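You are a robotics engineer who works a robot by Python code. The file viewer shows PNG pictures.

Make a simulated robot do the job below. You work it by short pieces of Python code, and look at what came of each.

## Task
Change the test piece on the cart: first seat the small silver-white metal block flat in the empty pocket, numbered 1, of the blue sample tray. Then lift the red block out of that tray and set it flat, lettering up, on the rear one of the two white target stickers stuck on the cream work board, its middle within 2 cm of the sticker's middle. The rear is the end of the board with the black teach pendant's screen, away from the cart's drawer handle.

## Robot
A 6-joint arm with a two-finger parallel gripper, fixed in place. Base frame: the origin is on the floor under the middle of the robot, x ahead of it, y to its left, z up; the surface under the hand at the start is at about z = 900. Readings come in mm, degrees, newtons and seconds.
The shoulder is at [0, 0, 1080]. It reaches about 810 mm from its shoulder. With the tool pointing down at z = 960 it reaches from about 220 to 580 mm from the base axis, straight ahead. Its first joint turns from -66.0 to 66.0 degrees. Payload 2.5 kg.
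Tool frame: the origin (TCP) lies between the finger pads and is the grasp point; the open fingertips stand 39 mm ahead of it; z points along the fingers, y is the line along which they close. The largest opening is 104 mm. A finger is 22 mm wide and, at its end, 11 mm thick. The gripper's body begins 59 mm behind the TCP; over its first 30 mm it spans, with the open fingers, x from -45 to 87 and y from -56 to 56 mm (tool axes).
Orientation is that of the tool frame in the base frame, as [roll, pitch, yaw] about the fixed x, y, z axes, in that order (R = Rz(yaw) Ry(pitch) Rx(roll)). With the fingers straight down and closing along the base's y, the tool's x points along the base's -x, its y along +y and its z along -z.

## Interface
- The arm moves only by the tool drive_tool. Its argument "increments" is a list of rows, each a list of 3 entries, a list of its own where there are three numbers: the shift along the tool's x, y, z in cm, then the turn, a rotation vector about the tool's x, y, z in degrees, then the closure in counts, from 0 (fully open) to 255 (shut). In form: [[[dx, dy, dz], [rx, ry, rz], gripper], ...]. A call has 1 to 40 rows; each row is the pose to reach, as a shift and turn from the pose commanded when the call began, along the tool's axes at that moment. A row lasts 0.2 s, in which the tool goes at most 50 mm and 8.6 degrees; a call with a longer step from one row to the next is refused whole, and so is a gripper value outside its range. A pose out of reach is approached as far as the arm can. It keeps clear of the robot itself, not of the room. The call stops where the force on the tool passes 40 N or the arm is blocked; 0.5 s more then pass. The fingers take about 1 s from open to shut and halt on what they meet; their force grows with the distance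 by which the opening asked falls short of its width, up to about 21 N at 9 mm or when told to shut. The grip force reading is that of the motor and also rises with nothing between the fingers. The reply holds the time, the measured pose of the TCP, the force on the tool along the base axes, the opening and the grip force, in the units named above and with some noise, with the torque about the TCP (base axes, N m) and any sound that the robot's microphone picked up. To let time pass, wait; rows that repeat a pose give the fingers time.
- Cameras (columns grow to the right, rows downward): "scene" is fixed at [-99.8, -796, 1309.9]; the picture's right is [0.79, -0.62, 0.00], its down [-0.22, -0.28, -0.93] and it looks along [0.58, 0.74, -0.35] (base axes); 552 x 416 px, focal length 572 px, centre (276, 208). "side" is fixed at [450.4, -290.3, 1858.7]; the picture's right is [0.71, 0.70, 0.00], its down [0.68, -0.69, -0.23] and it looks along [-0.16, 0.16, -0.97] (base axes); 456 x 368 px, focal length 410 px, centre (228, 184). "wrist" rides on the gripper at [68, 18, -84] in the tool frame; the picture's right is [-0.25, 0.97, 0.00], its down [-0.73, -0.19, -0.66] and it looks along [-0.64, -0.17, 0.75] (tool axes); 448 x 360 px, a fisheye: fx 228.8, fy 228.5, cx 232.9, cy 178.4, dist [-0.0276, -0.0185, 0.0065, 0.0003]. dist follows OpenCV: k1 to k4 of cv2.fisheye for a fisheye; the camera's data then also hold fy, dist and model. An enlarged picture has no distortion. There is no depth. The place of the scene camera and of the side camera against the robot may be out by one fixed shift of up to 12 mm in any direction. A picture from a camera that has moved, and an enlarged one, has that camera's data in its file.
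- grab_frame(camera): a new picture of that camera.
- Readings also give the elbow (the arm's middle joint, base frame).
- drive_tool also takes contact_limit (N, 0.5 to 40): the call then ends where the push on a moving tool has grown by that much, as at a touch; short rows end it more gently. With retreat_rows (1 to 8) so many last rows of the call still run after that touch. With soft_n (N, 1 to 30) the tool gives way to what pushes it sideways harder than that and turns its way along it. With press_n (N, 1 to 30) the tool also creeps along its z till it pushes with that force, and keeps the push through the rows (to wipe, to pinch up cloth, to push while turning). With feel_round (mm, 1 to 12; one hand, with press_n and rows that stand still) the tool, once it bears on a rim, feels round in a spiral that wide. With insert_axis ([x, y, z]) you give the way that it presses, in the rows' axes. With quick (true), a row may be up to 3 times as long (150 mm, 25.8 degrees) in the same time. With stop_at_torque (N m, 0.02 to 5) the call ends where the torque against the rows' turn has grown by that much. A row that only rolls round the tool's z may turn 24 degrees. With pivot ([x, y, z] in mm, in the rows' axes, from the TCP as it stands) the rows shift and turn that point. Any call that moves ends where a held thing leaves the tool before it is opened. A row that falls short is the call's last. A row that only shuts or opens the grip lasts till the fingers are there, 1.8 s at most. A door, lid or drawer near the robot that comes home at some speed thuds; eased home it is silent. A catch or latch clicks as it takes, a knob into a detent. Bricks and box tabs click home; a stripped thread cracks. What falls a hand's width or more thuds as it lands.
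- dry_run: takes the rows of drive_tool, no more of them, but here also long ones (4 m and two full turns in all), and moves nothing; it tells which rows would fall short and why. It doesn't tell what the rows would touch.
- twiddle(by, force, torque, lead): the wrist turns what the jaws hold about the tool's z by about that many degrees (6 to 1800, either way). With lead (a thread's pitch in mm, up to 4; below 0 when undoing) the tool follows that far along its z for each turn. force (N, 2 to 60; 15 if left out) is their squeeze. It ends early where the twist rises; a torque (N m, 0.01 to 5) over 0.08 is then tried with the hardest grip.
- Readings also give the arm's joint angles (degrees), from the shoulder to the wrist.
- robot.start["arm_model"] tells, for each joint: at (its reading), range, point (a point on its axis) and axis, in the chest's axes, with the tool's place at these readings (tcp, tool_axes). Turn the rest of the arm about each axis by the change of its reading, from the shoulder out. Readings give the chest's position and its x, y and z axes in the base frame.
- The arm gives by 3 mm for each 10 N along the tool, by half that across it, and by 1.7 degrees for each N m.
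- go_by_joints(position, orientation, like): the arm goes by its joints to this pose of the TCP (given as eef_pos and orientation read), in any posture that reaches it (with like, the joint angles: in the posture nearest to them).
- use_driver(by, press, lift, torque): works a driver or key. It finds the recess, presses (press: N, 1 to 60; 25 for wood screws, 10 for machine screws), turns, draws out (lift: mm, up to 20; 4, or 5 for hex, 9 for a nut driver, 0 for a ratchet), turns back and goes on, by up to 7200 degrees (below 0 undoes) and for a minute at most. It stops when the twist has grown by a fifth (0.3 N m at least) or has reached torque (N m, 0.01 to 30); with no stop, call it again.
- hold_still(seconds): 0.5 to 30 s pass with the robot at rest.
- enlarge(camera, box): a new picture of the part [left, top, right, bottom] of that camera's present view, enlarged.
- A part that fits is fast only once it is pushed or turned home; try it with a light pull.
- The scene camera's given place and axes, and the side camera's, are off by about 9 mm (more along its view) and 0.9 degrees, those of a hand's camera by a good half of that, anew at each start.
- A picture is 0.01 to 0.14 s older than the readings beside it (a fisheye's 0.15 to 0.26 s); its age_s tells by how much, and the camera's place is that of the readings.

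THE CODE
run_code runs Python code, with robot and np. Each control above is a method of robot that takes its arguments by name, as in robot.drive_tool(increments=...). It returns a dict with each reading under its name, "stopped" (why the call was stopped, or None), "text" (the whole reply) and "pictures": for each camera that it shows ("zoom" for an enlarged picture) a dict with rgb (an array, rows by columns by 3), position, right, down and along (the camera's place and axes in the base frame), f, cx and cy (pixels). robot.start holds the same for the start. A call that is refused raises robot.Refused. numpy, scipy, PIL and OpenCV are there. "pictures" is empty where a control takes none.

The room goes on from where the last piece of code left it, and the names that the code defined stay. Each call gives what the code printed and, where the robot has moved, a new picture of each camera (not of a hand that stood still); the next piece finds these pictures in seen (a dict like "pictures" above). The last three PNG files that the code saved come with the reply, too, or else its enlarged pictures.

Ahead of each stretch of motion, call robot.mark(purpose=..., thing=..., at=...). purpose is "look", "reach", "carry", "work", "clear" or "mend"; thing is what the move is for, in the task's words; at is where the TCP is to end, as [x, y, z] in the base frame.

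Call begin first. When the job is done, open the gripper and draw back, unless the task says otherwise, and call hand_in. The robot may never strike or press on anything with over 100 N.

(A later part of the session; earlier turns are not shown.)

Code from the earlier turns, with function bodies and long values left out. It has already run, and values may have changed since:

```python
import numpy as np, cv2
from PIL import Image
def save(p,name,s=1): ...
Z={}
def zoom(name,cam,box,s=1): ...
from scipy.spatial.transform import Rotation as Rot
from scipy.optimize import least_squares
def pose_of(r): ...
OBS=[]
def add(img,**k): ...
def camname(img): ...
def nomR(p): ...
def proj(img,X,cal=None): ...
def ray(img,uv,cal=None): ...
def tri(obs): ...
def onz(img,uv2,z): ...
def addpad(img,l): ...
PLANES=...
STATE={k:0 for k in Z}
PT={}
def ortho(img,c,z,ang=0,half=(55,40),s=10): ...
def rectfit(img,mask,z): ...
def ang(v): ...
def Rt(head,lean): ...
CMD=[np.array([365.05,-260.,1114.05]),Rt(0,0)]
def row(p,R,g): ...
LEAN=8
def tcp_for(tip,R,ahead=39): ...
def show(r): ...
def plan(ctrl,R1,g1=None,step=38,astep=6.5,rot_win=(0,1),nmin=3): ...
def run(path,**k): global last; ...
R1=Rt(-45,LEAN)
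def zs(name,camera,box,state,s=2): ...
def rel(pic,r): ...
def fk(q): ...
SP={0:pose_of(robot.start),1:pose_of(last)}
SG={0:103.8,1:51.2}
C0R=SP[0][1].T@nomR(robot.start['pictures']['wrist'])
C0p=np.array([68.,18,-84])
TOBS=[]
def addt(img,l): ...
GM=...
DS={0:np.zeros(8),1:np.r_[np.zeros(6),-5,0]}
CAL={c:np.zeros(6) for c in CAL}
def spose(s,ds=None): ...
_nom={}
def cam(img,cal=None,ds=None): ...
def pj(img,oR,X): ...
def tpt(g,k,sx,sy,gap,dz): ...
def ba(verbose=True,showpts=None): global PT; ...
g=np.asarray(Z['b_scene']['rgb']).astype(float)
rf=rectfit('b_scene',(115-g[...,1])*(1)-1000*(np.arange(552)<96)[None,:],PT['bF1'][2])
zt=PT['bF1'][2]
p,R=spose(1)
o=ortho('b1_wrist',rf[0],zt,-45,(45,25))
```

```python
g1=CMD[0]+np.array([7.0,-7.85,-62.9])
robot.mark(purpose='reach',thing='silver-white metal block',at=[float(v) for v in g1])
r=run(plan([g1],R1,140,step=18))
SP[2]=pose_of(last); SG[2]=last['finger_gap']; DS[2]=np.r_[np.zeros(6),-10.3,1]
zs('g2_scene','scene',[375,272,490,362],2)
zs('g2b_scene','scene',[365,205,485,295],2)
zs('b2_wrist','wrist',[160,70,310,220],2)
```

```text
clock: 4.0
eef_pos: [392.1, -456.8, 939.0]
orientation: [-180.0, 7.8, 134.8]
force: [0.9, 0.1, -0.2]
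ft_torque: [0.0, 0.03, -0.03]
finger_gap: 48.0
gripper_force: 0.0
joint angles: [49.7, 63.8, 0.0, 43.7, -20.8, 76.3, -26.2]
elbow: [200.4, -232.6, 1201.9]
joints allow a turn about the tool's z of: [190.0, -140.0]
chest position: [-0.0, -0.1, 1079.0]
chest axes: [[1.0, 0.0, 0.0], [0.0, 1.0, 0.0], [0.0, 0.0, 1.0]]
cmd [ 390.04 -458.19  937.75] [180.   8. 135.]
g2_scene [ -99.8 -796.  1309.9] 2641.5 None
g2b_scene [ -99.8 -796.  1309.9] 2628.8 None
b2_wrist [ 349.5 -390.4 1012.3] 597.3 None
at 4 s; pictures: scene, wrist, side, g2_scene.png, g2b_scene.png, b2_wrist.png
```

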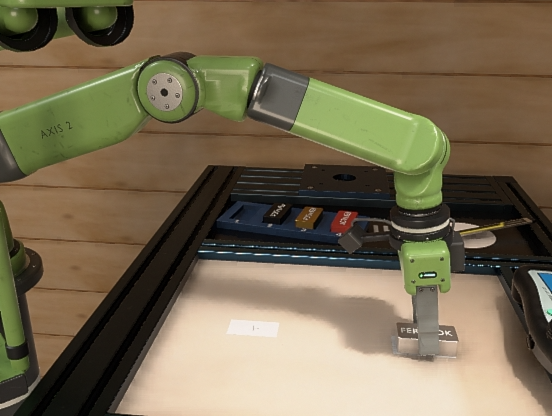

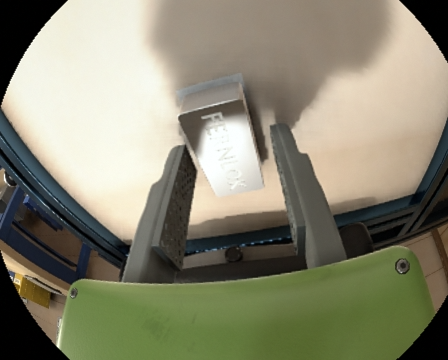

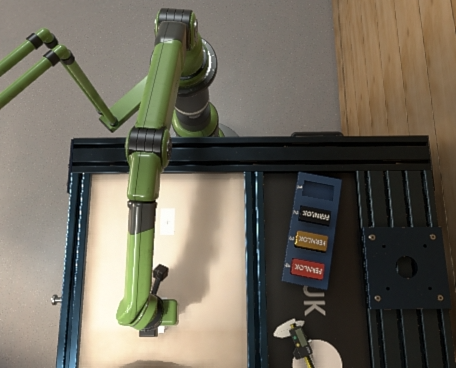

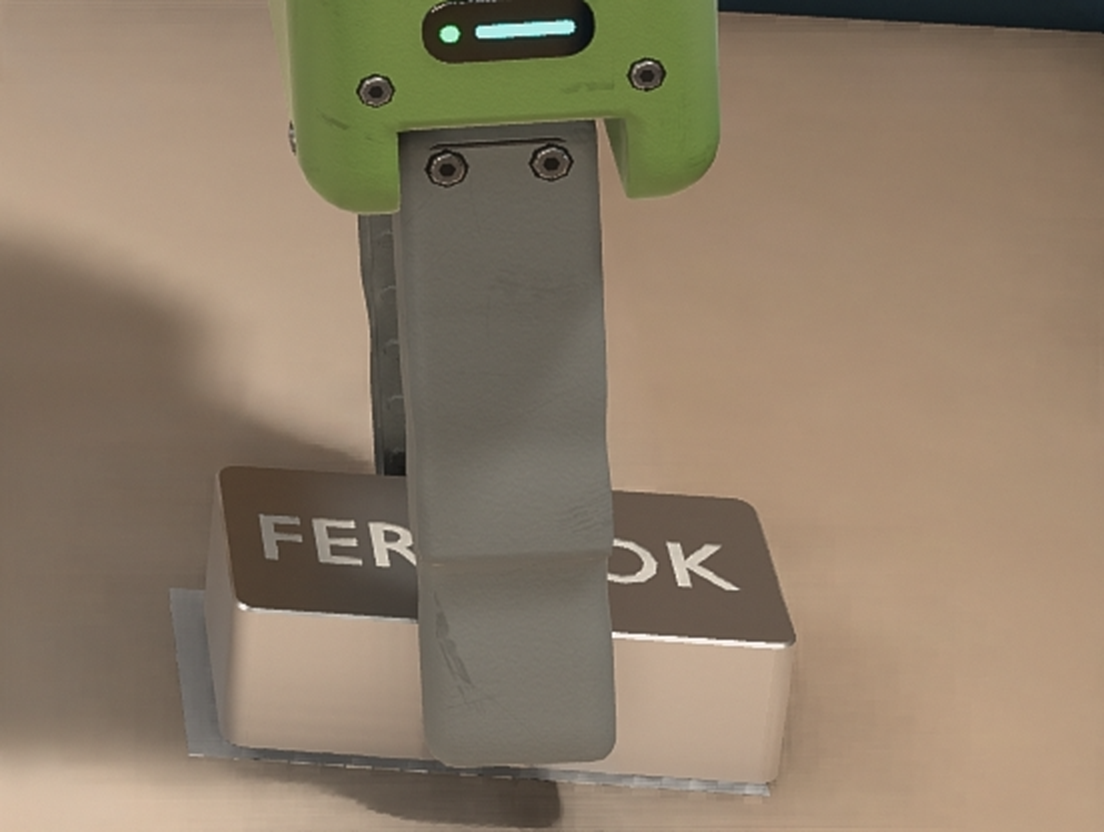

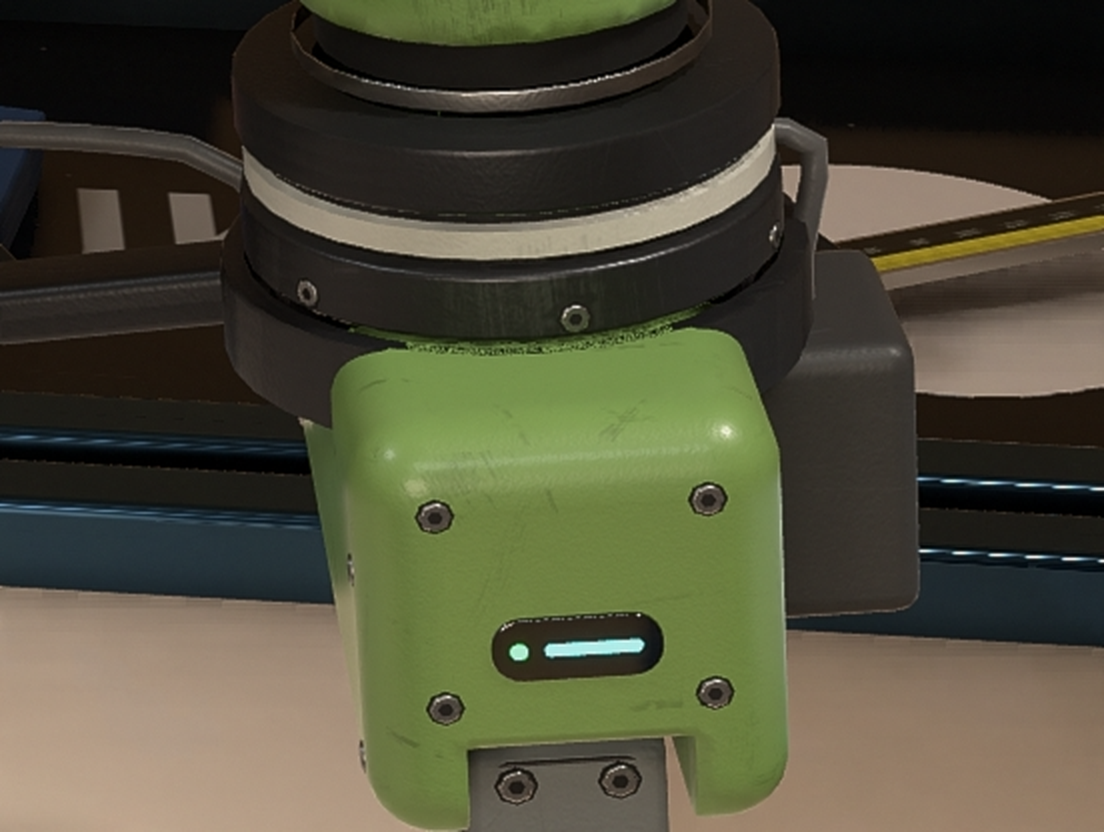

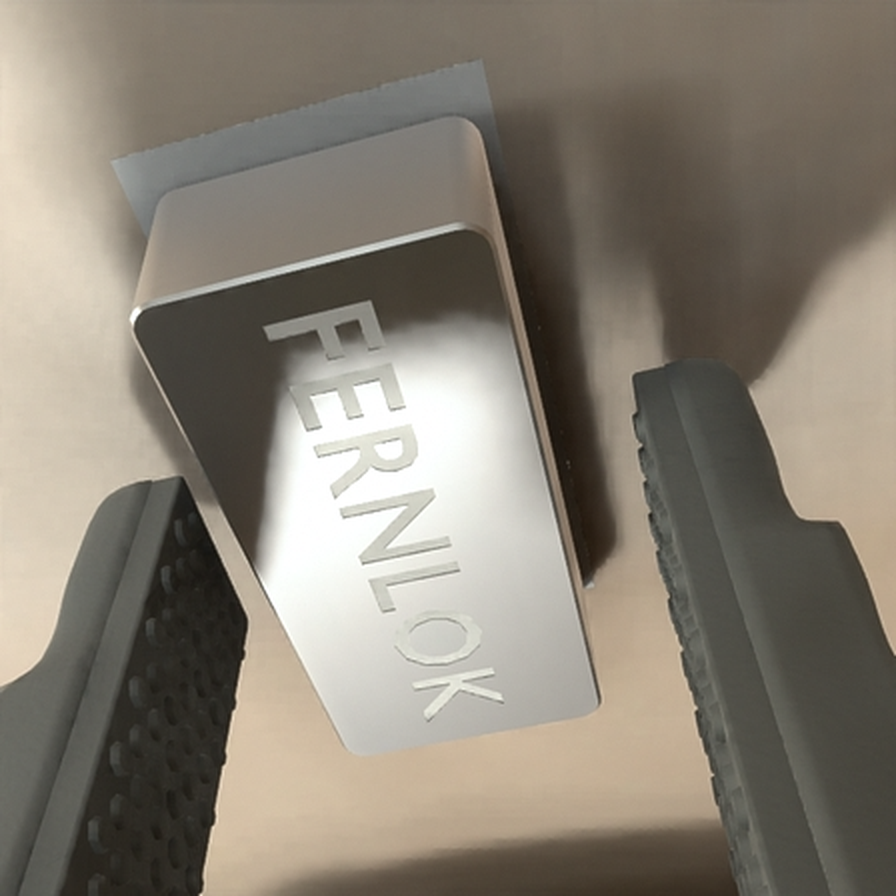

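```python
add('b2_wrist',R4=(110,161),R1=(482,59),R2=(595,586),bF1=(370,299),bF2=(262,325),bK1=(428,722),bK2=(504,706))
addt('b2_wrist',[('tip',1,-1,(183,476)),('tip',-1,-1,(248,622)),('tip',1,1,(632,373))])
addt('g2b_scene',[('eu',1,-1,(435,517)),('eu',-1,-1,(708,499)),('el',1,-1,(446,709)),('el',-1,-1,(715,692)),('led',1,-1,(519,652)),('fa',1,1,(307,293)),('fb',1,1,(574,319)),('fs',1,-1,(517,786)),('fs',-1,-1,(620,780))])
ba(showpts=['A','B','C','D','R1','R2','R4','S0','bF1','rF1'])
zt=PT['bF1'][2]
bc=np.mean([onz('b_side',uv,zt) for uv in [(360,202),(539,202),(529,595),(345,595)]],0)
p,R=spose(2); print('block',bc,'tcp',p,'tip',p+R[:,2]*(39+DS[2][6]),'block in tool',R.T@(bc-p)); print(fk(last['joint angles']))
```

```text
b1_wrist [1.3 0.5 2.1 0.7 0.3 1.3 2.1]
b2_wrist [1.4 0.9 0.3 1.5 1.9 1.4 1.2]
b_scene [0.3 0.4 0.5 0.3 0.6 0.3]
b_side [1.5 0.8 0.6 0.8 0.7 0.7 0.2]
b_wrist [0.9 0.5 0.7 1.  0.9 0.8 1. ]
p_scene [0.6 0.1 0.4 0.6 0.4 0.2 0.2 0.2 0.2]
p_side [0.2 0.1 0.4 0.3 0.3 0.4 0.4 0.1 0.2]
p_wrist [0.8 0.2 0.9 0.4 0.7 0.6 0.5]
r_scene [0.2 0.2 0.2 0.6 0.2 0.  0.3 0.3 0.2 1.2 0.6 0.1]
r_side [0.6 0.2 0.2 0.6 0.4 0.1 0.4 0.3 0.5 0.9 1.  0.3]
r_wrist [0.5 0.3 1.9 0.2 0.4 0.4 1.2 0.5 0.3]
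s_scene [0.2 0.2 0.  0.3 0.2]
s_side [0.2 0.3 0.1 0.6 0.3]
s_wrist [0.2 0.  0.2]
T b2_wrist [1.3 1.7 0.7]
T f1_wrist [0.4 1.  1.2 1.1]
T f2_wrist [0.9 1.  2.4 0.5 1.7]
T fa_wrist1 [0.6 0.8 1.4 1.6]
T fb_wrist1 [0.8 3.1 1.4]
T g1_side [1.2 0.5 0.3 0.7]
T g1b_scene [0.2 0.4 0.2 0.4 0.2 1.1 0.5 0.7 0.1 0.2]
T g1c_scene [1.  0.2 0.4]
T g2b_scene [0.8 0.5 0.6 0.7 0.3 0.6 0.9 1.2 1.8]
T g_scene [0.7 1.3 0.4 0.3 1.7 1.4 0.  0.1]
T g_scene2 [0.3 0.2 0.2 0.2 0.1 0.2 1.1 1.2 1.1 0.6]
T sc_wrist1 [0.7]
{'scene': array([ 0.44,  8.85, -7.96, -0.54,  0.12, -0.04]), 'side': array([-8.59,  4.68, -0.4 ,  0.09,  0.19, -0.06]), 'wrist': array([-0.26, -3.12, -1.82,  0.48,  0.57, -0.27])}
{'hw': 10.5, 'L': 68.8, 'xe': 14.8, 'ye': 56.2, 'z1': -102.7, 'z2': -78.3, 'xl': 6.5, 'yl': 56.7, 'zl': -85.3, 'xs': 23.9, 'ys': 46.6, 'z3': -67.9, 'z4': -92.1, 'fax': 25.3, 'fay': -19.5, 'faz': -114.7, 'fbx': -3.9, 'fby': -32.2, 'xf': 6.0, 'tf': 13.6, 'zf': -47.5}
{0: array([ 0.98, -0.13, -0.54, -0.06, -0.04, -0.01, -0.02,  0.84]), 1: array([-0.97,  1.33, -0.29,  0.02, -0.01,  0.07, -9.57,  0.96]), 2: array([ 0.04, -0.57,  2.09, -0.  , -0.83,  0.01, -9.87,  1.18])}
91.36794183261287
A [416.03  -4.88 912.87]
B [476.64  35.72 912.9 ]
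C [497.41   4.58 912.85]
D [436.74 -36.14 912.9 ]
R1 [ 378.44 -420.22  900.03]
R2 [ 429.1  -470.73  900.03]
R4 [ 352.3  -446.3   899.97]
S0 [ 253.88 -301.68  900.06]
bF1 [ 375.24 -436.05  920.88]
rF1 [ 587.08 -141.34  924.89]
block [ 392.89 -460.55  920.88] tcp [ 392.14 -457.37  941.09] tip [ 395.34 -460.17  912.28] block in tool [ 0.19 -1.93 20.39]
(array([ 391.19, -458.1 ,  938.55]), array([-179.97,    7.85,  134.82]))
at 4 s; pictures: none, as the robot has not moved
```

```python
CAL={c:np.r_[CAL[c][:6],0,0,0] for c in CAL}
def cam(img,cal=None,ds=None):
    cal=cal or CAL; c=camname(img); d=cal[c]
    if c=='wrist':
        p,R=spose(STATE[img],ds); o=p+R@C0p; R=R@C0R
    else: o,R=_nom[c]
    R=R@Rot.from_rotvec(np.radians(d[3:6])).as_matrix() if (o:=o+R@d[:3]) is not None else None
    K=np.array([[1+d[6]/100,0,0],[0,1+d[6]/100,0],[d[7]/100,d[8]/100,1]])
    return o,R@K
def ray(img,uv,cal=None):
    o,M=cam(img,cal); p=Z[img]; d=np.array([(uv[0]-p['cx'])/p['f'],(uv[1]-p['cy'])/p['f'],1])@np.linalg.inv(M); return o,d/np.linalg.norm(d)
from scipy.sparse import csr_matrix
def ba(verbose=True,showpts=None,sk=(1.5,1,1)):
    global PT
    names=sorted({o[1] for o in OBS if sum(q[1]==o[1] for q in OBS)>1 and o[1]!='Bf'}); idx={n:i for i,n in enumerate(names)}
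    X0=np.array([tri([(o[0],o[2]) for o in OBS if o[1]==n]) for n in names]); ns=len(SP); gk=list(GM); ng=len(gk)
    x0=np.r_[CAL['scene'],CAL['side'],CAL['wrist'],[GM[k] for k in gk],np.concatenate([DS[s] for s in range(ns)]),X0.ravel()]
    def unpack(x):
        return {'scene':x[0:9],'side':x[9:18],'wrist':x[18:27]},dict(zip(gk,x[27:27+ng])),dict(enumerate(x[27+ng:27+ng+8*ns].reshape(ns,8))),x[27+ng+8*ns:].reshape(-1,3)
    G={im:([idx[o[1]] for o in OBS if o[0]==im and o[1] in idx],np.array([o[2] for o in OBS if o[0]==im and o[1] in idx])) for im in sorted({o[0] for o in OBS})}
    T={im:[o for o in TOBS if o[0]==im] for im in sorted({o[0] for o in TOBS})}
    def res(x,rep=False):
        cal,g,ds,X=unpack(x); r=[]
        for im,(ii,uv) in G.items():
            if not ii: continue
            e=pj(im,cam(im,cal,ds),X[ii])-uv; r.append(e.ravel()/0.6)
            if rep: print(im,np.linalg.norm(e,axis=1).round(1))
        for im,l in T.items():
            s=STATE[im]; p,R=spose(s,ds)
            P=p+np.array([tpt(g,o[1],o[2],o[3],SG[s]+ds[s][7],ds[s][6]) for o in l])@R.T
            e=pj(im,cam(im,cal,ds),P)-np.array([o[4] for o in l])
            r.append((e/np.array([[1.3 if (o[1] in('tip','top') or 'wrist' in im) else .6] for o in l])).ravel())
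            if rep: print('T',im,np.linalg.norm(e,axis=1).round(1))
        for c,sp,sr in(('scene',10,.9),('side',10,.9),('wrist',4,.5)):
            r.append(cal[c][:3]/sp); r.append(cal[c][3:6]/sr); r.append(cal[c][6:]/np.array(sk))
        r.append([(g['hw']-10.7)/.3,ds[0][6]/0.4])
        for s in ds: r.append(ds[s]/np.array([.8,.8,.8,.15,.15,.15,20,.8]))
        for pl in PLANES:
            z=np.array([X[idx[n],2] for n in pl if n in idx]); r.append((z-z.mean())/0.15)
        return np.concatenate(r)
    sol=least_squares(res,x0,x_scale='jac',max_nfev=12)
    cal,g,ds,X=unpack(sol.x); CAL.update(cal); GM.update(g); DS.update(ds); PT={n:X[i] for n,i in idx.items()}
    if verbose: res(sol.x,True)
    print(cal,{k:round(float(v),1) for k,v in g.items()},*ds.items(),sol.cost,sep='\n')
    for n in (showpts or names): print(n,PT[n])
ba(showpts=['A','B','C','D','R1','R2','R4','S0','bF1','rF1'])
zt=PT['bF1'][2]
bc=np.mean([onz('b_side',uv,zt) for uv in [(360,202),(539,202),(529,595),(345,595)]],0)
p,R=spose(2); print('block',bc,'tcp',p,'tip',p+R[:,2]*(39+DS[2][6]),'block in tool',R.T@(bc-p))
```

```text
b1_wrist [0.9 0.2 1.2 1.  0.5 0.4 1.2]
b2_wrist [0.9 0.6 0.8 1.3 1.5 0.9 1.1]
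b_scene [0.1 0.2 0.8 0.7 0.7 0.5]
b_side [1.4 0.8 0.8 0.7 0.8 0.6 0.3]
b_wrist [1.1 0.8 0.5 1.3 0.7 0.4 0.8]
p_scene [0.3 0.3 0.5 0.6 0.1 0.4 0.4 0.3 0.2]
p_side [0.4 0.2 0.4 0.3 0.3 0.3 0.4 0.2 0.2]
p_wrist [0.5 0.1 0.7 0.7 0.3 0.6 0.2]
r_scene [0.3 0.3 0.2 1.  0.1 0.1 0.4 0.2 0.4 1.  0.6 0.1]
r_side [0.5 0.4 0.1 0.5 0.3 0.1 0.4 0.2 0.6 0.9 0.7 0.4]
r_wrist [0.6 0.5 1.3 0.1 0.3 0.4 1.1 0.5 0.3]
s_scene [0.2 0.3 0.1 0.3 0. ]
s_side [0.  0.5 0.1 0.5 0. ]
s_wrist [0.2 0.  0.2]
T b2_wrist [1.7 2.2 1. ]
T f1_wrist [0.5 1.1 1.4 0.9]
T f2_wrist [1.  1.  2.3 0.5 2.3]
T fa_wrist1 [0.9 1.2 1.8 1. ]
T fb_wrist1 [1.1 2.5 1.6]
T g1_side [0.9 0.6 0.3 0.7]
T g1b_scene [0.3 0.  0.  0.5 0.2 0.5 0.4 0.7 0.1 0.2]
T g1c_scene [2.8 0.4 0.6]
T g2b_scene [0.6 0.3 0.5 0.6 0.2 0.  0.4 0.8 1.2]
T g_scene [0.9 1.2 0.2 0.6 1.7 1.8 0.3 0.2]
T g_scene2 [0.4 0.3 0.4 0.5 0.1 0.3 0.8 0.7 0.4 0.4]
T sc_wrist1 [0.3]
{'scene': array([ 1.51,  8.95, -2.12, -1.67, -0.19,  0.01, -1.17, -0.34,  1.89]), 'side': array([-9.36,  1.89, -3.27,  0.22,  0.32, -0.15, -0.34,  0.11, -0.4 ]), 'wrist': array([-0.32, -3.23, -1.59,  0.49,  0.65, -0.26, -0.34,  0.06, -0.13])}
{'hw': 10.5, 'L': 68.8, 'xe': 14.8, 'ye': 55.9, 'z1': -102.2, 'z2': -77.9, 'xl': 6.5, 'yl': 56.5, 'zl': -84.9, 'xs': 24.0, 'ys': 46.6, 'z3': -67.7, 'z4': -91.8, 'fax': 25.4, 'fay': -19.2, 'faz': -114.3, 'fbx': -3.7, 'fby': -32.0, 'xf': 5.9, 'tf': 13.4, 'zf': -47.3}
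(0, array([ 0.83, -0.1 , -0.85, -0.01,  0.01,  0.05, -0.03,  0.9 ]))
(1, array([-0.95,  1.09, -0.51, -0.08,  0.03,  0.03, -9.44,  1.02]))
(2, array([ 0.16, -0.9 ,  1.4 , -0.15, -0.6 ,  0.  , -9.71,  1.29]))
110.30168757235536
A [416.12  -2.21 911.26]
B [477.22  38.88 911.27]
C [498.2    7.42 911.21]
D [437.04 -33.78 911.29]
R1 [ 378.68 -420.85  898.49]
R2 [ 429.62 -471.55  898.53]
R4 [ 352.37 -447.16  898.48]
S0 [ 253.18 -301.72  898.58]
bF1 [ 375.45 -436.71  919.55]
rF1 [ 588.73 -139.68  923.27]
block [ 393.2  -461.36  919.55] tcp [ 392.26 -457.7   940.4 ] tip [ 395.37 -460.59  911.42] block in tool [-0.2  -2.03 21.09]
at 4 s; pictures: none, as the robot has not moved
```

```python
g2=CMD[0]+R1[:,1]*-1.8+np.array([0,0,-2.0])
robot.mark(purpose='reach',thing='silver-white metal block',at=[float(v) for v in g2])
r=run([(g2,R1,150),(g2,R1,168),(g2,R1,255)])
SP[3]=pose_of(last); SG[3]=last['finger_gap']; DS[3]=np.r_[np.zeros(6),-11,1]
zs('g3_scene','scene',[375,272,490,362],3)
zs('b3_wrist','wrist',[160,70,310,220],3)
```

```text
clock: 5.0
eef_pos: [389.8, -459.0, 937.2]
orientation: [-180.0, 7.8, 134.8]
force: [1.4, -0.5, -0.1]
mean force: [0.37, -0.03, 0.04]
ft_torque: [-0.01, -0.03, -0.01]
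finger_gap: 33.7
gripper_force: 21.9
joint angles: [49.9, 64.1, 0.0, 43.6, -20.7, 76.1, -26.4]
elbow: [199.1, -237.6, 1201.1]
joints allow a turn about the tool's z of: [190.0, -140.0]
chest position: [-0.0, -0.1, 1079.0]
chest axes: [[1.0, 0.0, 0.0], [0.0, 1.0, 0.0], [0.0, 0.0, 1.0]]
cmd [ 388.77 -459.46  935.75] [180.   8. 135.]
g3_scene [ -99.8 -796.  1309.9] 2641.5 None
b3_wrist [ 348.1 -391.8 1009.8] 597.3 None
at 5 s; pictures: scene, wrist, side, g3_scene.png, b3_wrist.png
```

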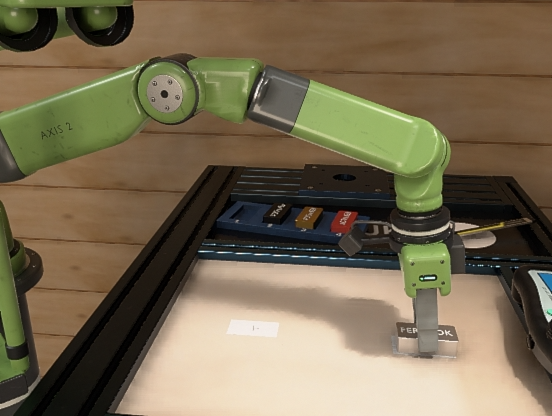

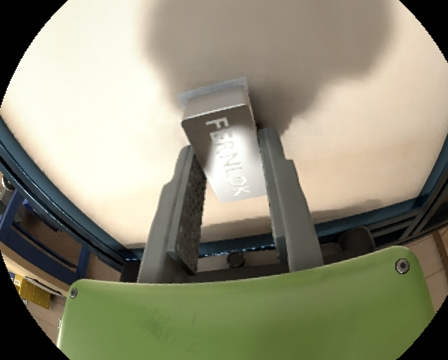

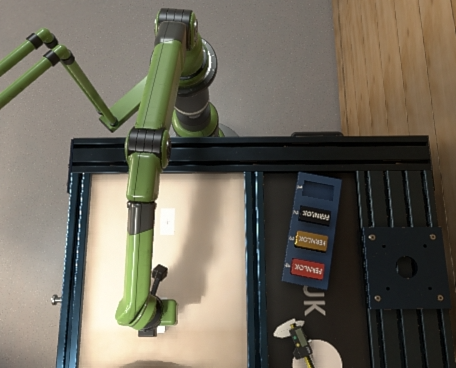

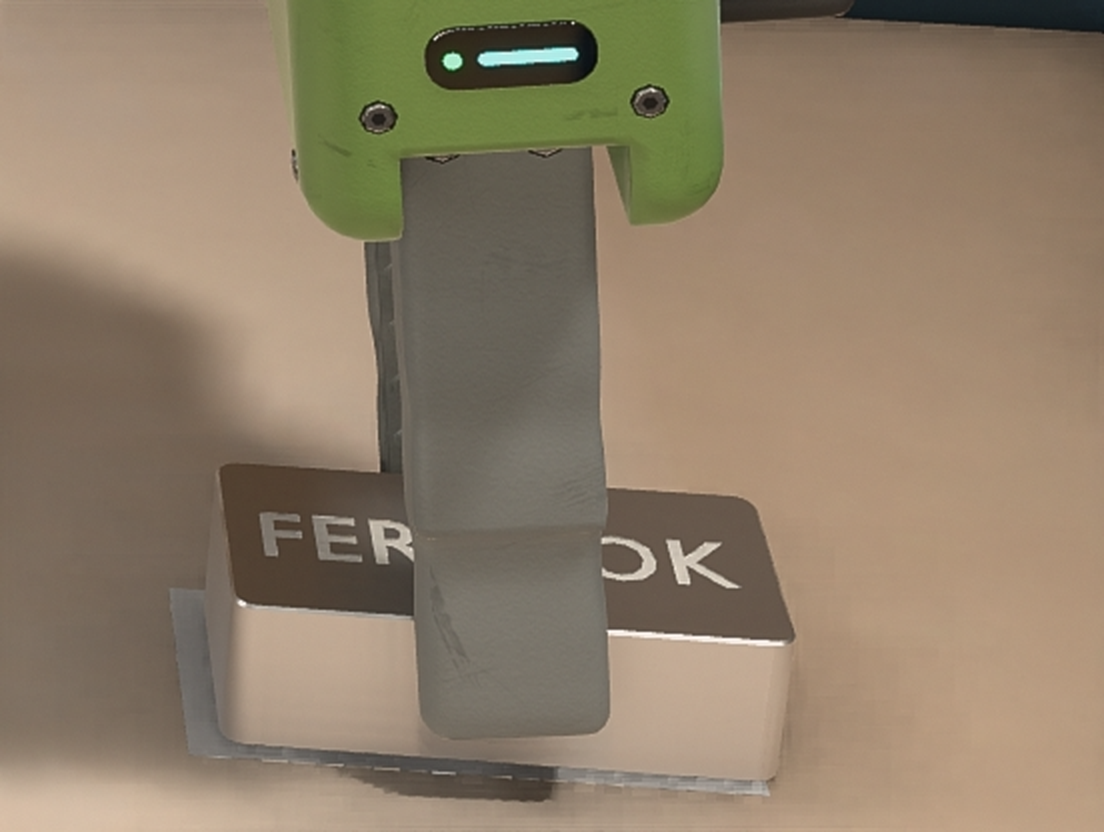

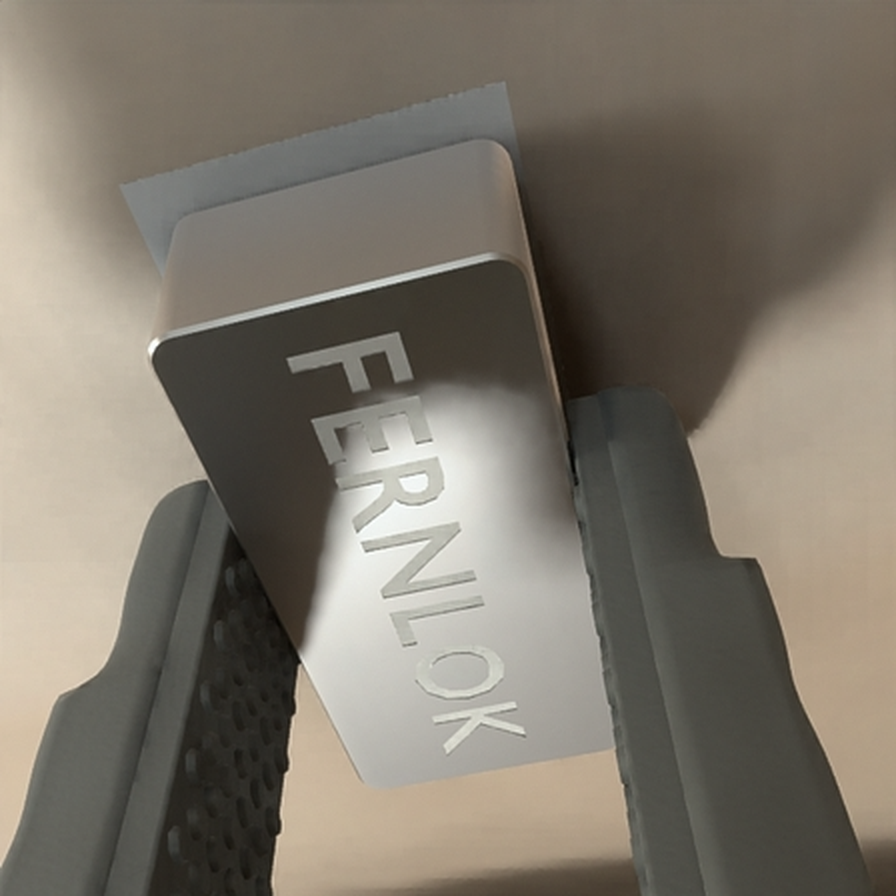

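```python
HP=33.8; R2=Rt(HP,LEAN); h2=np.array([np.cos(np.radians(HP)),np.sin(np.radians(HP)),0])
hov=np.array([456.5,0,965.])-2.8*h2
c0=CMD[0].copy()
path=plan([c0+[0,0,70],c0+[0,10,110],hov+[0,-10,80],hov+[0,0,55],hov],R2,step=36,rot_win=(.05,.93))
print(len(path),[q[0].round() for q in path],robot.dry_run(increments=[row(*q) for q in path])['text'])
robot.mark(purpose='carry',thing='silver-white metal block',at=[float(v) for v in hov])
r=run(path)
SP[4]=pose_of(last); SG[4]=last['finger_gap']; DS[4]=np.r_[np.zeros(6),-11,1]
```

```text
21 [array([ 389., -459.,  939.]), array([ 389., -459.,  948.]), array([ 389., -457.,  963.]), array([ 390., -446.,  981.]), array([ 394., -425.,  997.]), array([ 398., -394., 1009.]), array([ 403., -360., 1017.]), array([ 408., -325., 1022.]), array([ 413., -290., 1026.]), array([ 418., -255., 1028.]), array([ 423., -220., 1030.]), array([ 428., -185., 1030.]), array([ 433., -149., 1028.]), array([ 438., -114., 1026.]), array([ 443.,  -80., 1022.]), array([ 448.,  -47., 1015.]), array([ 451.,  -23., 1005.]), array([453.,  -7., 991.]), array([454.,  -2., 977.]), array([454.,  -2., 968.]), array([454.,  -2., 965.])] every row is in reach
clock: 9.5
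eef_pos: [453.7, 0.2, 965.6]
orientation: [180.0, 8.2, -146.2]
force: [0.3, -0.3, -1.0]
ft_torque: [0.01, -0.01, 0.04]
finger_gap: 33.7
gripper_force: 21.0
joint angles: [2.4, 35.1, 0.0, 97.3, -5.1, 48.1, -54.1]
elbow: [212.3, -5.7, 1333.4]
joints allow a turn about the tool's z of: [220.0, -120.0]
chest position: [-0.0, -0.1, 1079.0]
chest axes: [[1.0, 0.0, 0.0], [0.0, 1.0, 0.0], [0.0, 0.0, 1.0]]
cmd [454.17  -1.56 965.  ] [ 180.     8.  -146.2]
at 10 s; pictures: scene, wrist, side
```

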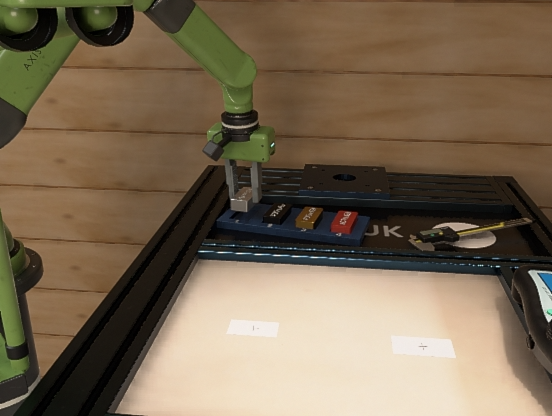

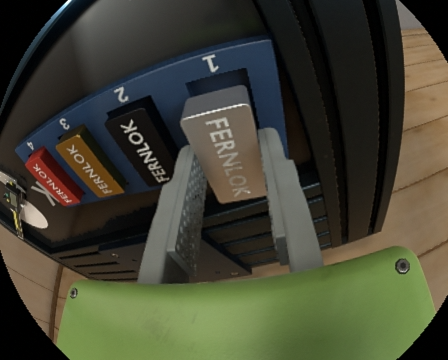

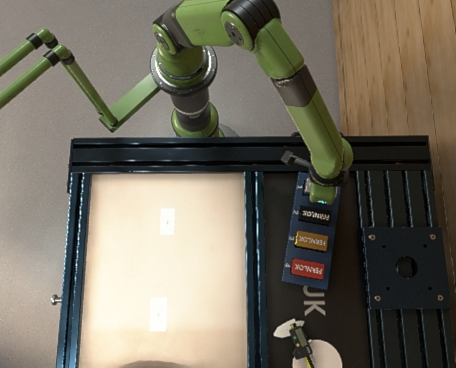

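```python
zs('p4_scene','scene',[200,165,292,235],4)
zs('b4_wrist','wrist',[160,70,310,220],4)
zs('p4_wrist','wrist',[95,25,295,200],4)
```

```text
p4_scene [ -99.8 -796.  1309.9] 3396.2 None
b4_wrist [ 378.7  -30.5 1039.3] 597.3 None
p4_wrist [ 378.7  -30.5 1039.3] 360.2 None
at 10 s; pictures: p4_scene.png, b4_wrist.png, p4_wrist.png
```

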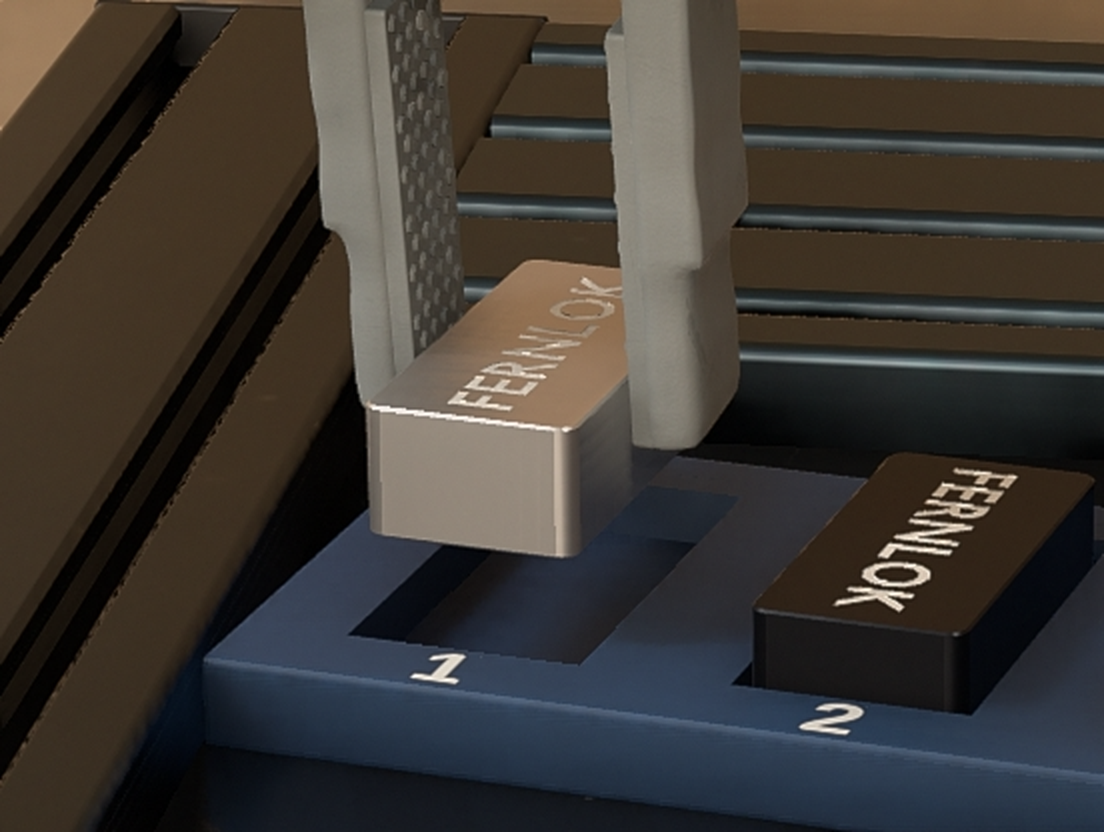

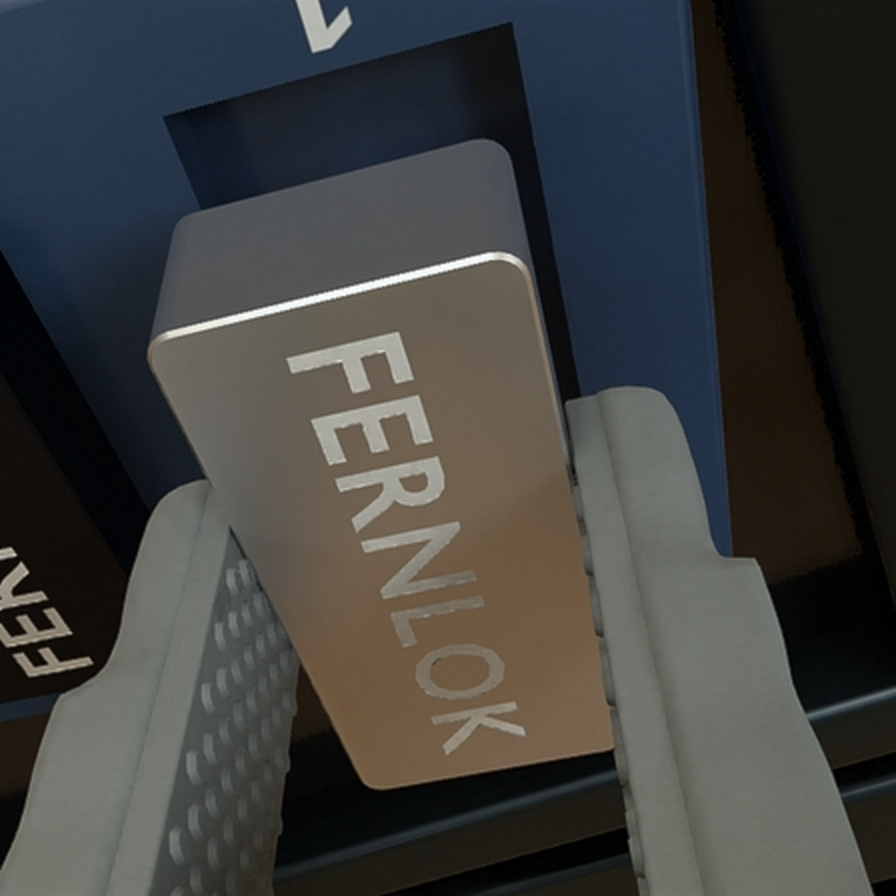

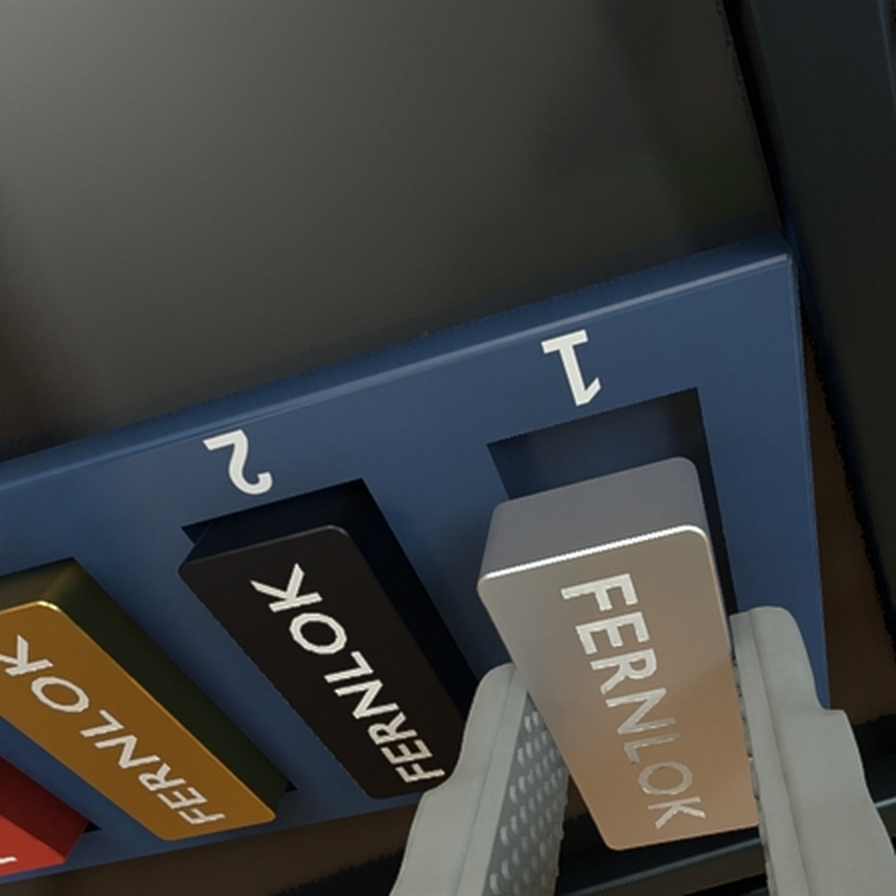

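```python
zs('g4_scene','scene',[195,105,295,180],4)
zs('r4_wrist','wrist',[10,110,130,215],4)
zs('s4_scene','scene',[380,305,472,375],4)
```

```text
g4_scene [ -99.8 -796.  1309.9] 3154.5 None
r4_wrist [ 378.7  -30.5 1039.3] 358.5 None
s4_scene [ -99.8 -796.  1309.9] 3396.2 None
at 10 s; pictures: g4_scene.png, r4_wrist.png, s4_scene.png
```

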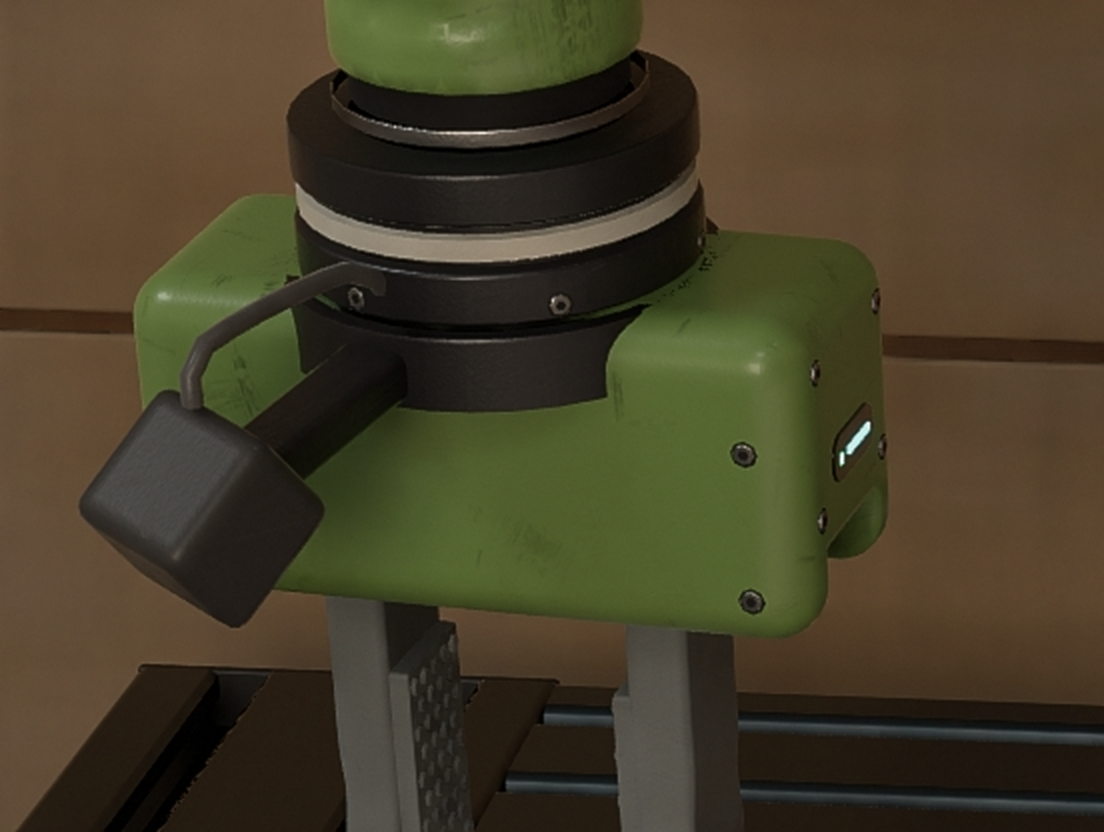

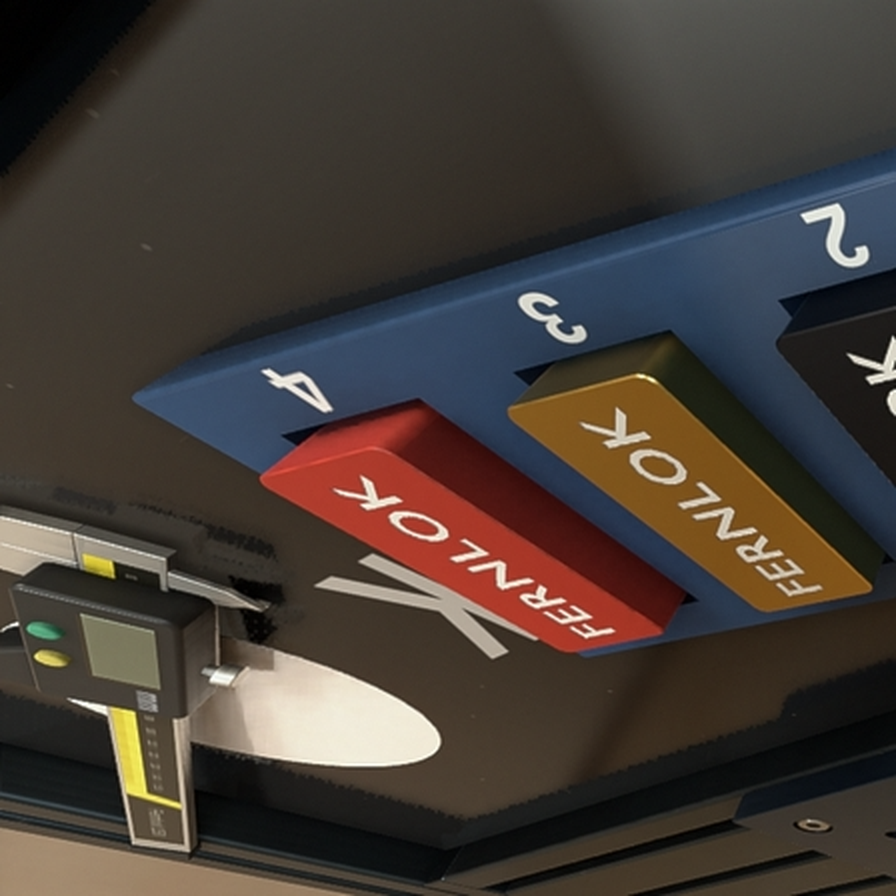

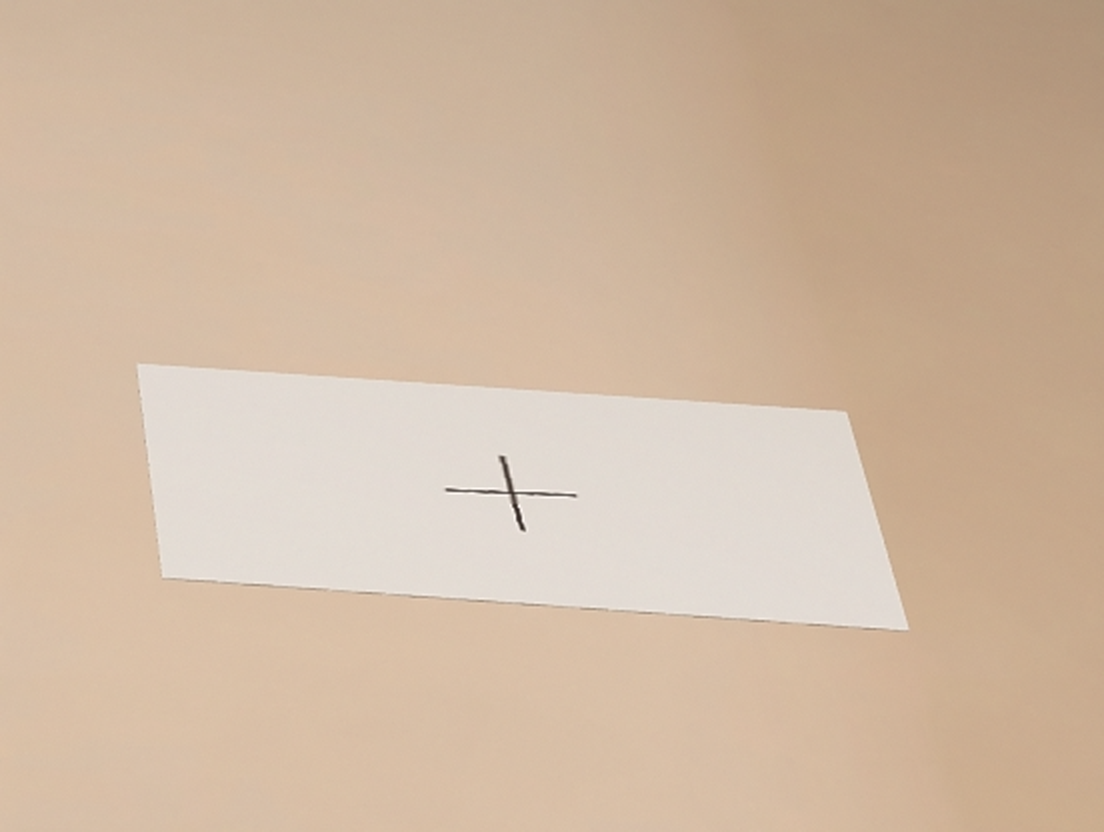

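```python
add('b3_wrist',R4=(119,185),R1=(505,81))
addt('b3_wrist',[('tip',1,1,(564,402))])
addt('g3_scene',[('el',1,-1,(378,118)),('el',-1,-1,(650,102)),('led',1,-1,(453,61))])
add('b4_wrist',A=(513,22),D=(163,117),hF1=(399,331),hF2=(286,358),hK1=(448,755),hK2=(526,738))
addt('b4_wrist',[('tip',1,1,(564,402))])
add('p4_wrist',A=(697,387),D=(486,443),A2=(362,478),D2=(180,526),T1=(791,257))
add('r4_wrist',D2=(778,301),D3=(513,372),D4=(281,435),A4=(420,398),T4=(132,399))
add('p4_scene',A=(349,635),D=(581,664),C=(740,497),hF1=(447,403),hF2=(509,412))
add('s4_scene',R1=(137,364),R2=(847,412),R4=(162,577))
addt('g4_scene',[('eu',1,-1,(816,373)),('eu',-1,-1,(877,301)),('el',1,-1,(823,521)),('el',-1,-1,(883,446)),('led',1,-1,(842,458)),('su',1,-1,(744,454)),('sl',1,-1,(752,602)),('fa',1,1,(560,304)),('top',1,1,(409,675)),('top',-1,1,(456,622)),('top',1,-1,(613,699))])
addt('p4_scene',[('tip',1,-1,(633,445))])
ba(showpts=['A','B','C','D','R1','R2','R4','S0','bF1','bF2','bK1','bK2','rF1','hF1','hF2'],sk=(.3,.1,.1))
pc=(PT['A']+PT['B']+PT['C']+PT['D'])/4
print('pocket',pc,np.linalg.norm(PT['A']-PT['B']),np.linalg.norm(PT['A']-PT['D']),ang(PT['B']-PT['A']),ang(PT['D4']-PT['A'])+90)
zt=PT['bF1'][2]; bc=np.mean([onz('b_side',uv,zt-.3) for uv in [(360,202),(539,202),(529,595),(345,595)]],0)
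Q=Rot.from_euler('z',-45,degrees=True).as_matrix()
LB={n:Q.T@(PT['b'+n]-bc) for n in('F1','F2','K1','K2')}; print(LB)
def fitblock(obs,c,h):
    def res(x):
        R=Rot.from_euler('xyz',x[3:],degrees=True)
        return np.r_[np.concatenate([proj(im,x[:3]+R.apply(LB[n]))-uv for im,n,uv in obs])/.6,x[3:5]/.4,(x[5]-h)/.5]
    s=least_squares(res,np.r_[c,0,0,h]); print(s.fun.round(1)); return s.x
xb=fitblock([(o[0],o[1][1:],o[2]) for o in OBS if o[1][0]=='h'],pc+[0,0,37],33.8); print('held block',xb)
Q2=Rot.from_euler('z',HP,degrees=True).as_matrix(); print('block - pocket (along, across, up)',Q2.T@(xb[:3]-pc))
def overlay(img,polys,name):
    im=cv2.resize(np.asarray(Z[img]['rgb']).astype(np.uint8),None,fx=2,fy=2,interpolation=cv2.INTER_CUBIC)
    for P,c in polys: cv2.polylines(im,[np.round((proj(img,np.array(P))*2-.5)*16).astype(np.int32)],True,c,1,cv2.LINE_AA,4)
    Image.fromarray(im).save(name)
def box(x,L=68.7,W=33.3,H=20.7):
    R=Rot.from_euler('xyz',x[3:],degrees=True)
    return [(x[:3]+R.apply([[a*L/2,b*W/2,-z] for a,b in((1,1),(1,-1),(-1,-1),(-1,1))]),(255,0,0)) for z in(0,H)]
for im in('p4_scene','b4_wrist'): overlay(im,box(xb)+[([PT[k] for k in 'ABCD'],(0,255,0))],'o_'+im+'.png')
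```

```text
b1_wrist [1.4 0.9 2.2 1.1 0.7 0.7 1.5]
b2_wrist [1.5 0.7 0.4 1.4 1.6 0.9 1.2]
b3_wrist [1.  0.9]
b4_wrist [0.6 0.8 0.7 1.2]
b_scene [0.4 0.6 0.6 0.4 0.5 0.3]
b_side [1.2 0.7 0.7 1.  0.8 0.9 0.5]
b_wrist [0.7 0.6 0.6 1.1 1.  1.  1.2]
p4_scene [0.3 0.8 0.8 1.2 2. ]
p4_wrist [0.5 0.8 1.  1.3 2.2]
p_scene [0.4 0.4 0.2 1.1 1.  0.5 0.7 1.1 0.2]
p_side [0.8 0.1 0.5 0.6 0.7 0.5 0.5 0.4 0.3]
p_wrist [1.1 0.3 1.1 0.1 1.1 0.8 0.6]
r4_wrist [0.7 1.1 0.7 1.2 0.2]
r_scene [0.7 0.5 0.  1.1 0.2 0.6 0.4 0.3 0.4 1.  0.4 0.1]
r_side [0.6 0.1 0.  0.7 0.3 0.  0.5 0.2 0.6 1.  0.8 0.4]
r_wrist [0.5 0.3 1.3 0.3 0.4 0.4 1.2 0.5 0.4]
s4_scene [0.4 1.1 0.4]
s_scene [0.3 0.2 0.1 0.5 0.2]
s_side [0.2 0.3 0.1 0.5 0.3]
s_wrist [0.3 0.2 0.2]
T b2_wrist [1.6 2.1 1. ]
T b3_wrist [1.]
T b4_wrist [1.3]
T f1_wrist [0.7 1.2 1.5 1.5]
T f2_wrist [1.  0.9 2.5 0.7 1.6]
T fa_wrist1 [0.8 1.2 1.9 1.1]
T fb_wrist1 [0.7 3.4 0.8]
T g1_side [0.9 0.5 0.5 0.8]
T g1b_scene [0.1 0.5 0.1 0.5 0.2 1.1 0.6 1.5 0.2 0.3]
T g1c_scene [1.6 0.2 0.5]
T g2b_scene [0.8 0.5 0.5 0.7 0.4 0.6 1.  1.2 1.6]
T g3_scene [0.4 0.5 0.3]
T g4_scene [0.6 0.8 0.9 0.6 0.6 0.9 1.1 0.7 0.9 0.7 1.7]
T g_scene [0.9 1.7 0.6 0.3 1.9 1.8 0.1 0.2]
T g_scene2 [0.4 0.6 0.3 0.6 0.3 0.5 0.6 0.6 1.1 0.9]
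T p4_scene [1.7]
T sc_wrist1 [1.5]
{'scene': array([ 0.38,  7.98, -9.57, -0.72,  0.07, -0.03, -0.26,  0.02,  0.19]), 'side': array([-6.25,  2.08, -6.07,  0.01,  0.04, -0.09,  0.21,  0.  ,  0.01]), 'wrist': array([-0.17, -3.2 , -2.59,  0.36,  0.54, -0.33, -0.01, -0.02,  0.04])}
{'hw': 10.5, 'L': 69.1, 'xe': 14.9, 'ye': 56.5, 'z1': -103.1, 'z2': -78.6, 'xl': 6.5, 'yl': 57.0, 'zl': -85.6, 'xs': 24.0, 'ys': 47.1, 'z3': -68.3, 'z4': -92.5, 'fax': 25.4, 'fay': -19.8, 'faz': -115.2, 'fbx': -3.8, 'fby': -32.6, 'xf': 6.0, 'tf': 13.7, 'zf': -47.8}
(0, array([ 0.52,  0.58, -0.37, -0.08,  0.09,  0.01, -0.02,  1.45]))
(1, array([-1.31,  0.95, -0.37, -0.06,  0.06,  0.07, -9.56,  1.32]))
(2, array([-0.35, -1.11,  1.72, -0.11, -0.7 , -0.  , -9.86,  1.36]))
(3, array([  0.86,   0.67,  -0.52,  -0.05,   0.15,   0.06, -12.85,   0.9 ]))
(4, array([  0.33,  -0.98,  -0.46,  -0.19,  -0.22,   0.06, -12.48,   0.92]))
205.9999010792846
A [415.16  -3.5  911.98]
B [476.22  37.57 911.89]
C [497.06   6.35 911.85]
D [436.02 -34.67 911.94]
R1 [ 377.99 -420.64  899.48]
R2 [ 429.04 -471.57  899.39]
R4 [ 351.63 -446.98  899.51]
S0 [ 252.69 -301.59  899.51]
bF1 [ 374.76 -436.53  920.41]
bF2 [ 367.68 -443.57  920.38]
bK1 [ 409.99 -485.85  920.38]
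bK2 [ 416.64 -478.19  920.35]
rF1 [ 587.53 -140.12  923.91]
hF1 [429.29 -11.22 948.94]
hF2 [434.99 -19.65 948.84]
pocket [456.11   1.44 911.92] 73.58825421477347 37.50581238889926 33.923834533123795 33.82413049566489
{'F1': array([-30.09,   4.9 ,   0.3 ]), 'F2': array([-30.11,  -5.08,   0.27]), 'K1': array([29.7 , -5.06,  0.26]), 'K2': array([28.98,  5.06,  0.24])}
[-0.1 -0.4  1.8 -1.8 -0.6 -0.1  0.5 -0.6  2.2 -1.1  2.1 -2.3  0.  -1.5  0. ]
held block [457.08   1.38 948.99   0.    -0.61  33.8 ]
block - pocket (along, across, up) [ 0.77 -0.59 37.07]
at 10 s; pictures: o_p4_scene.png, o_b4_wrist.png
```

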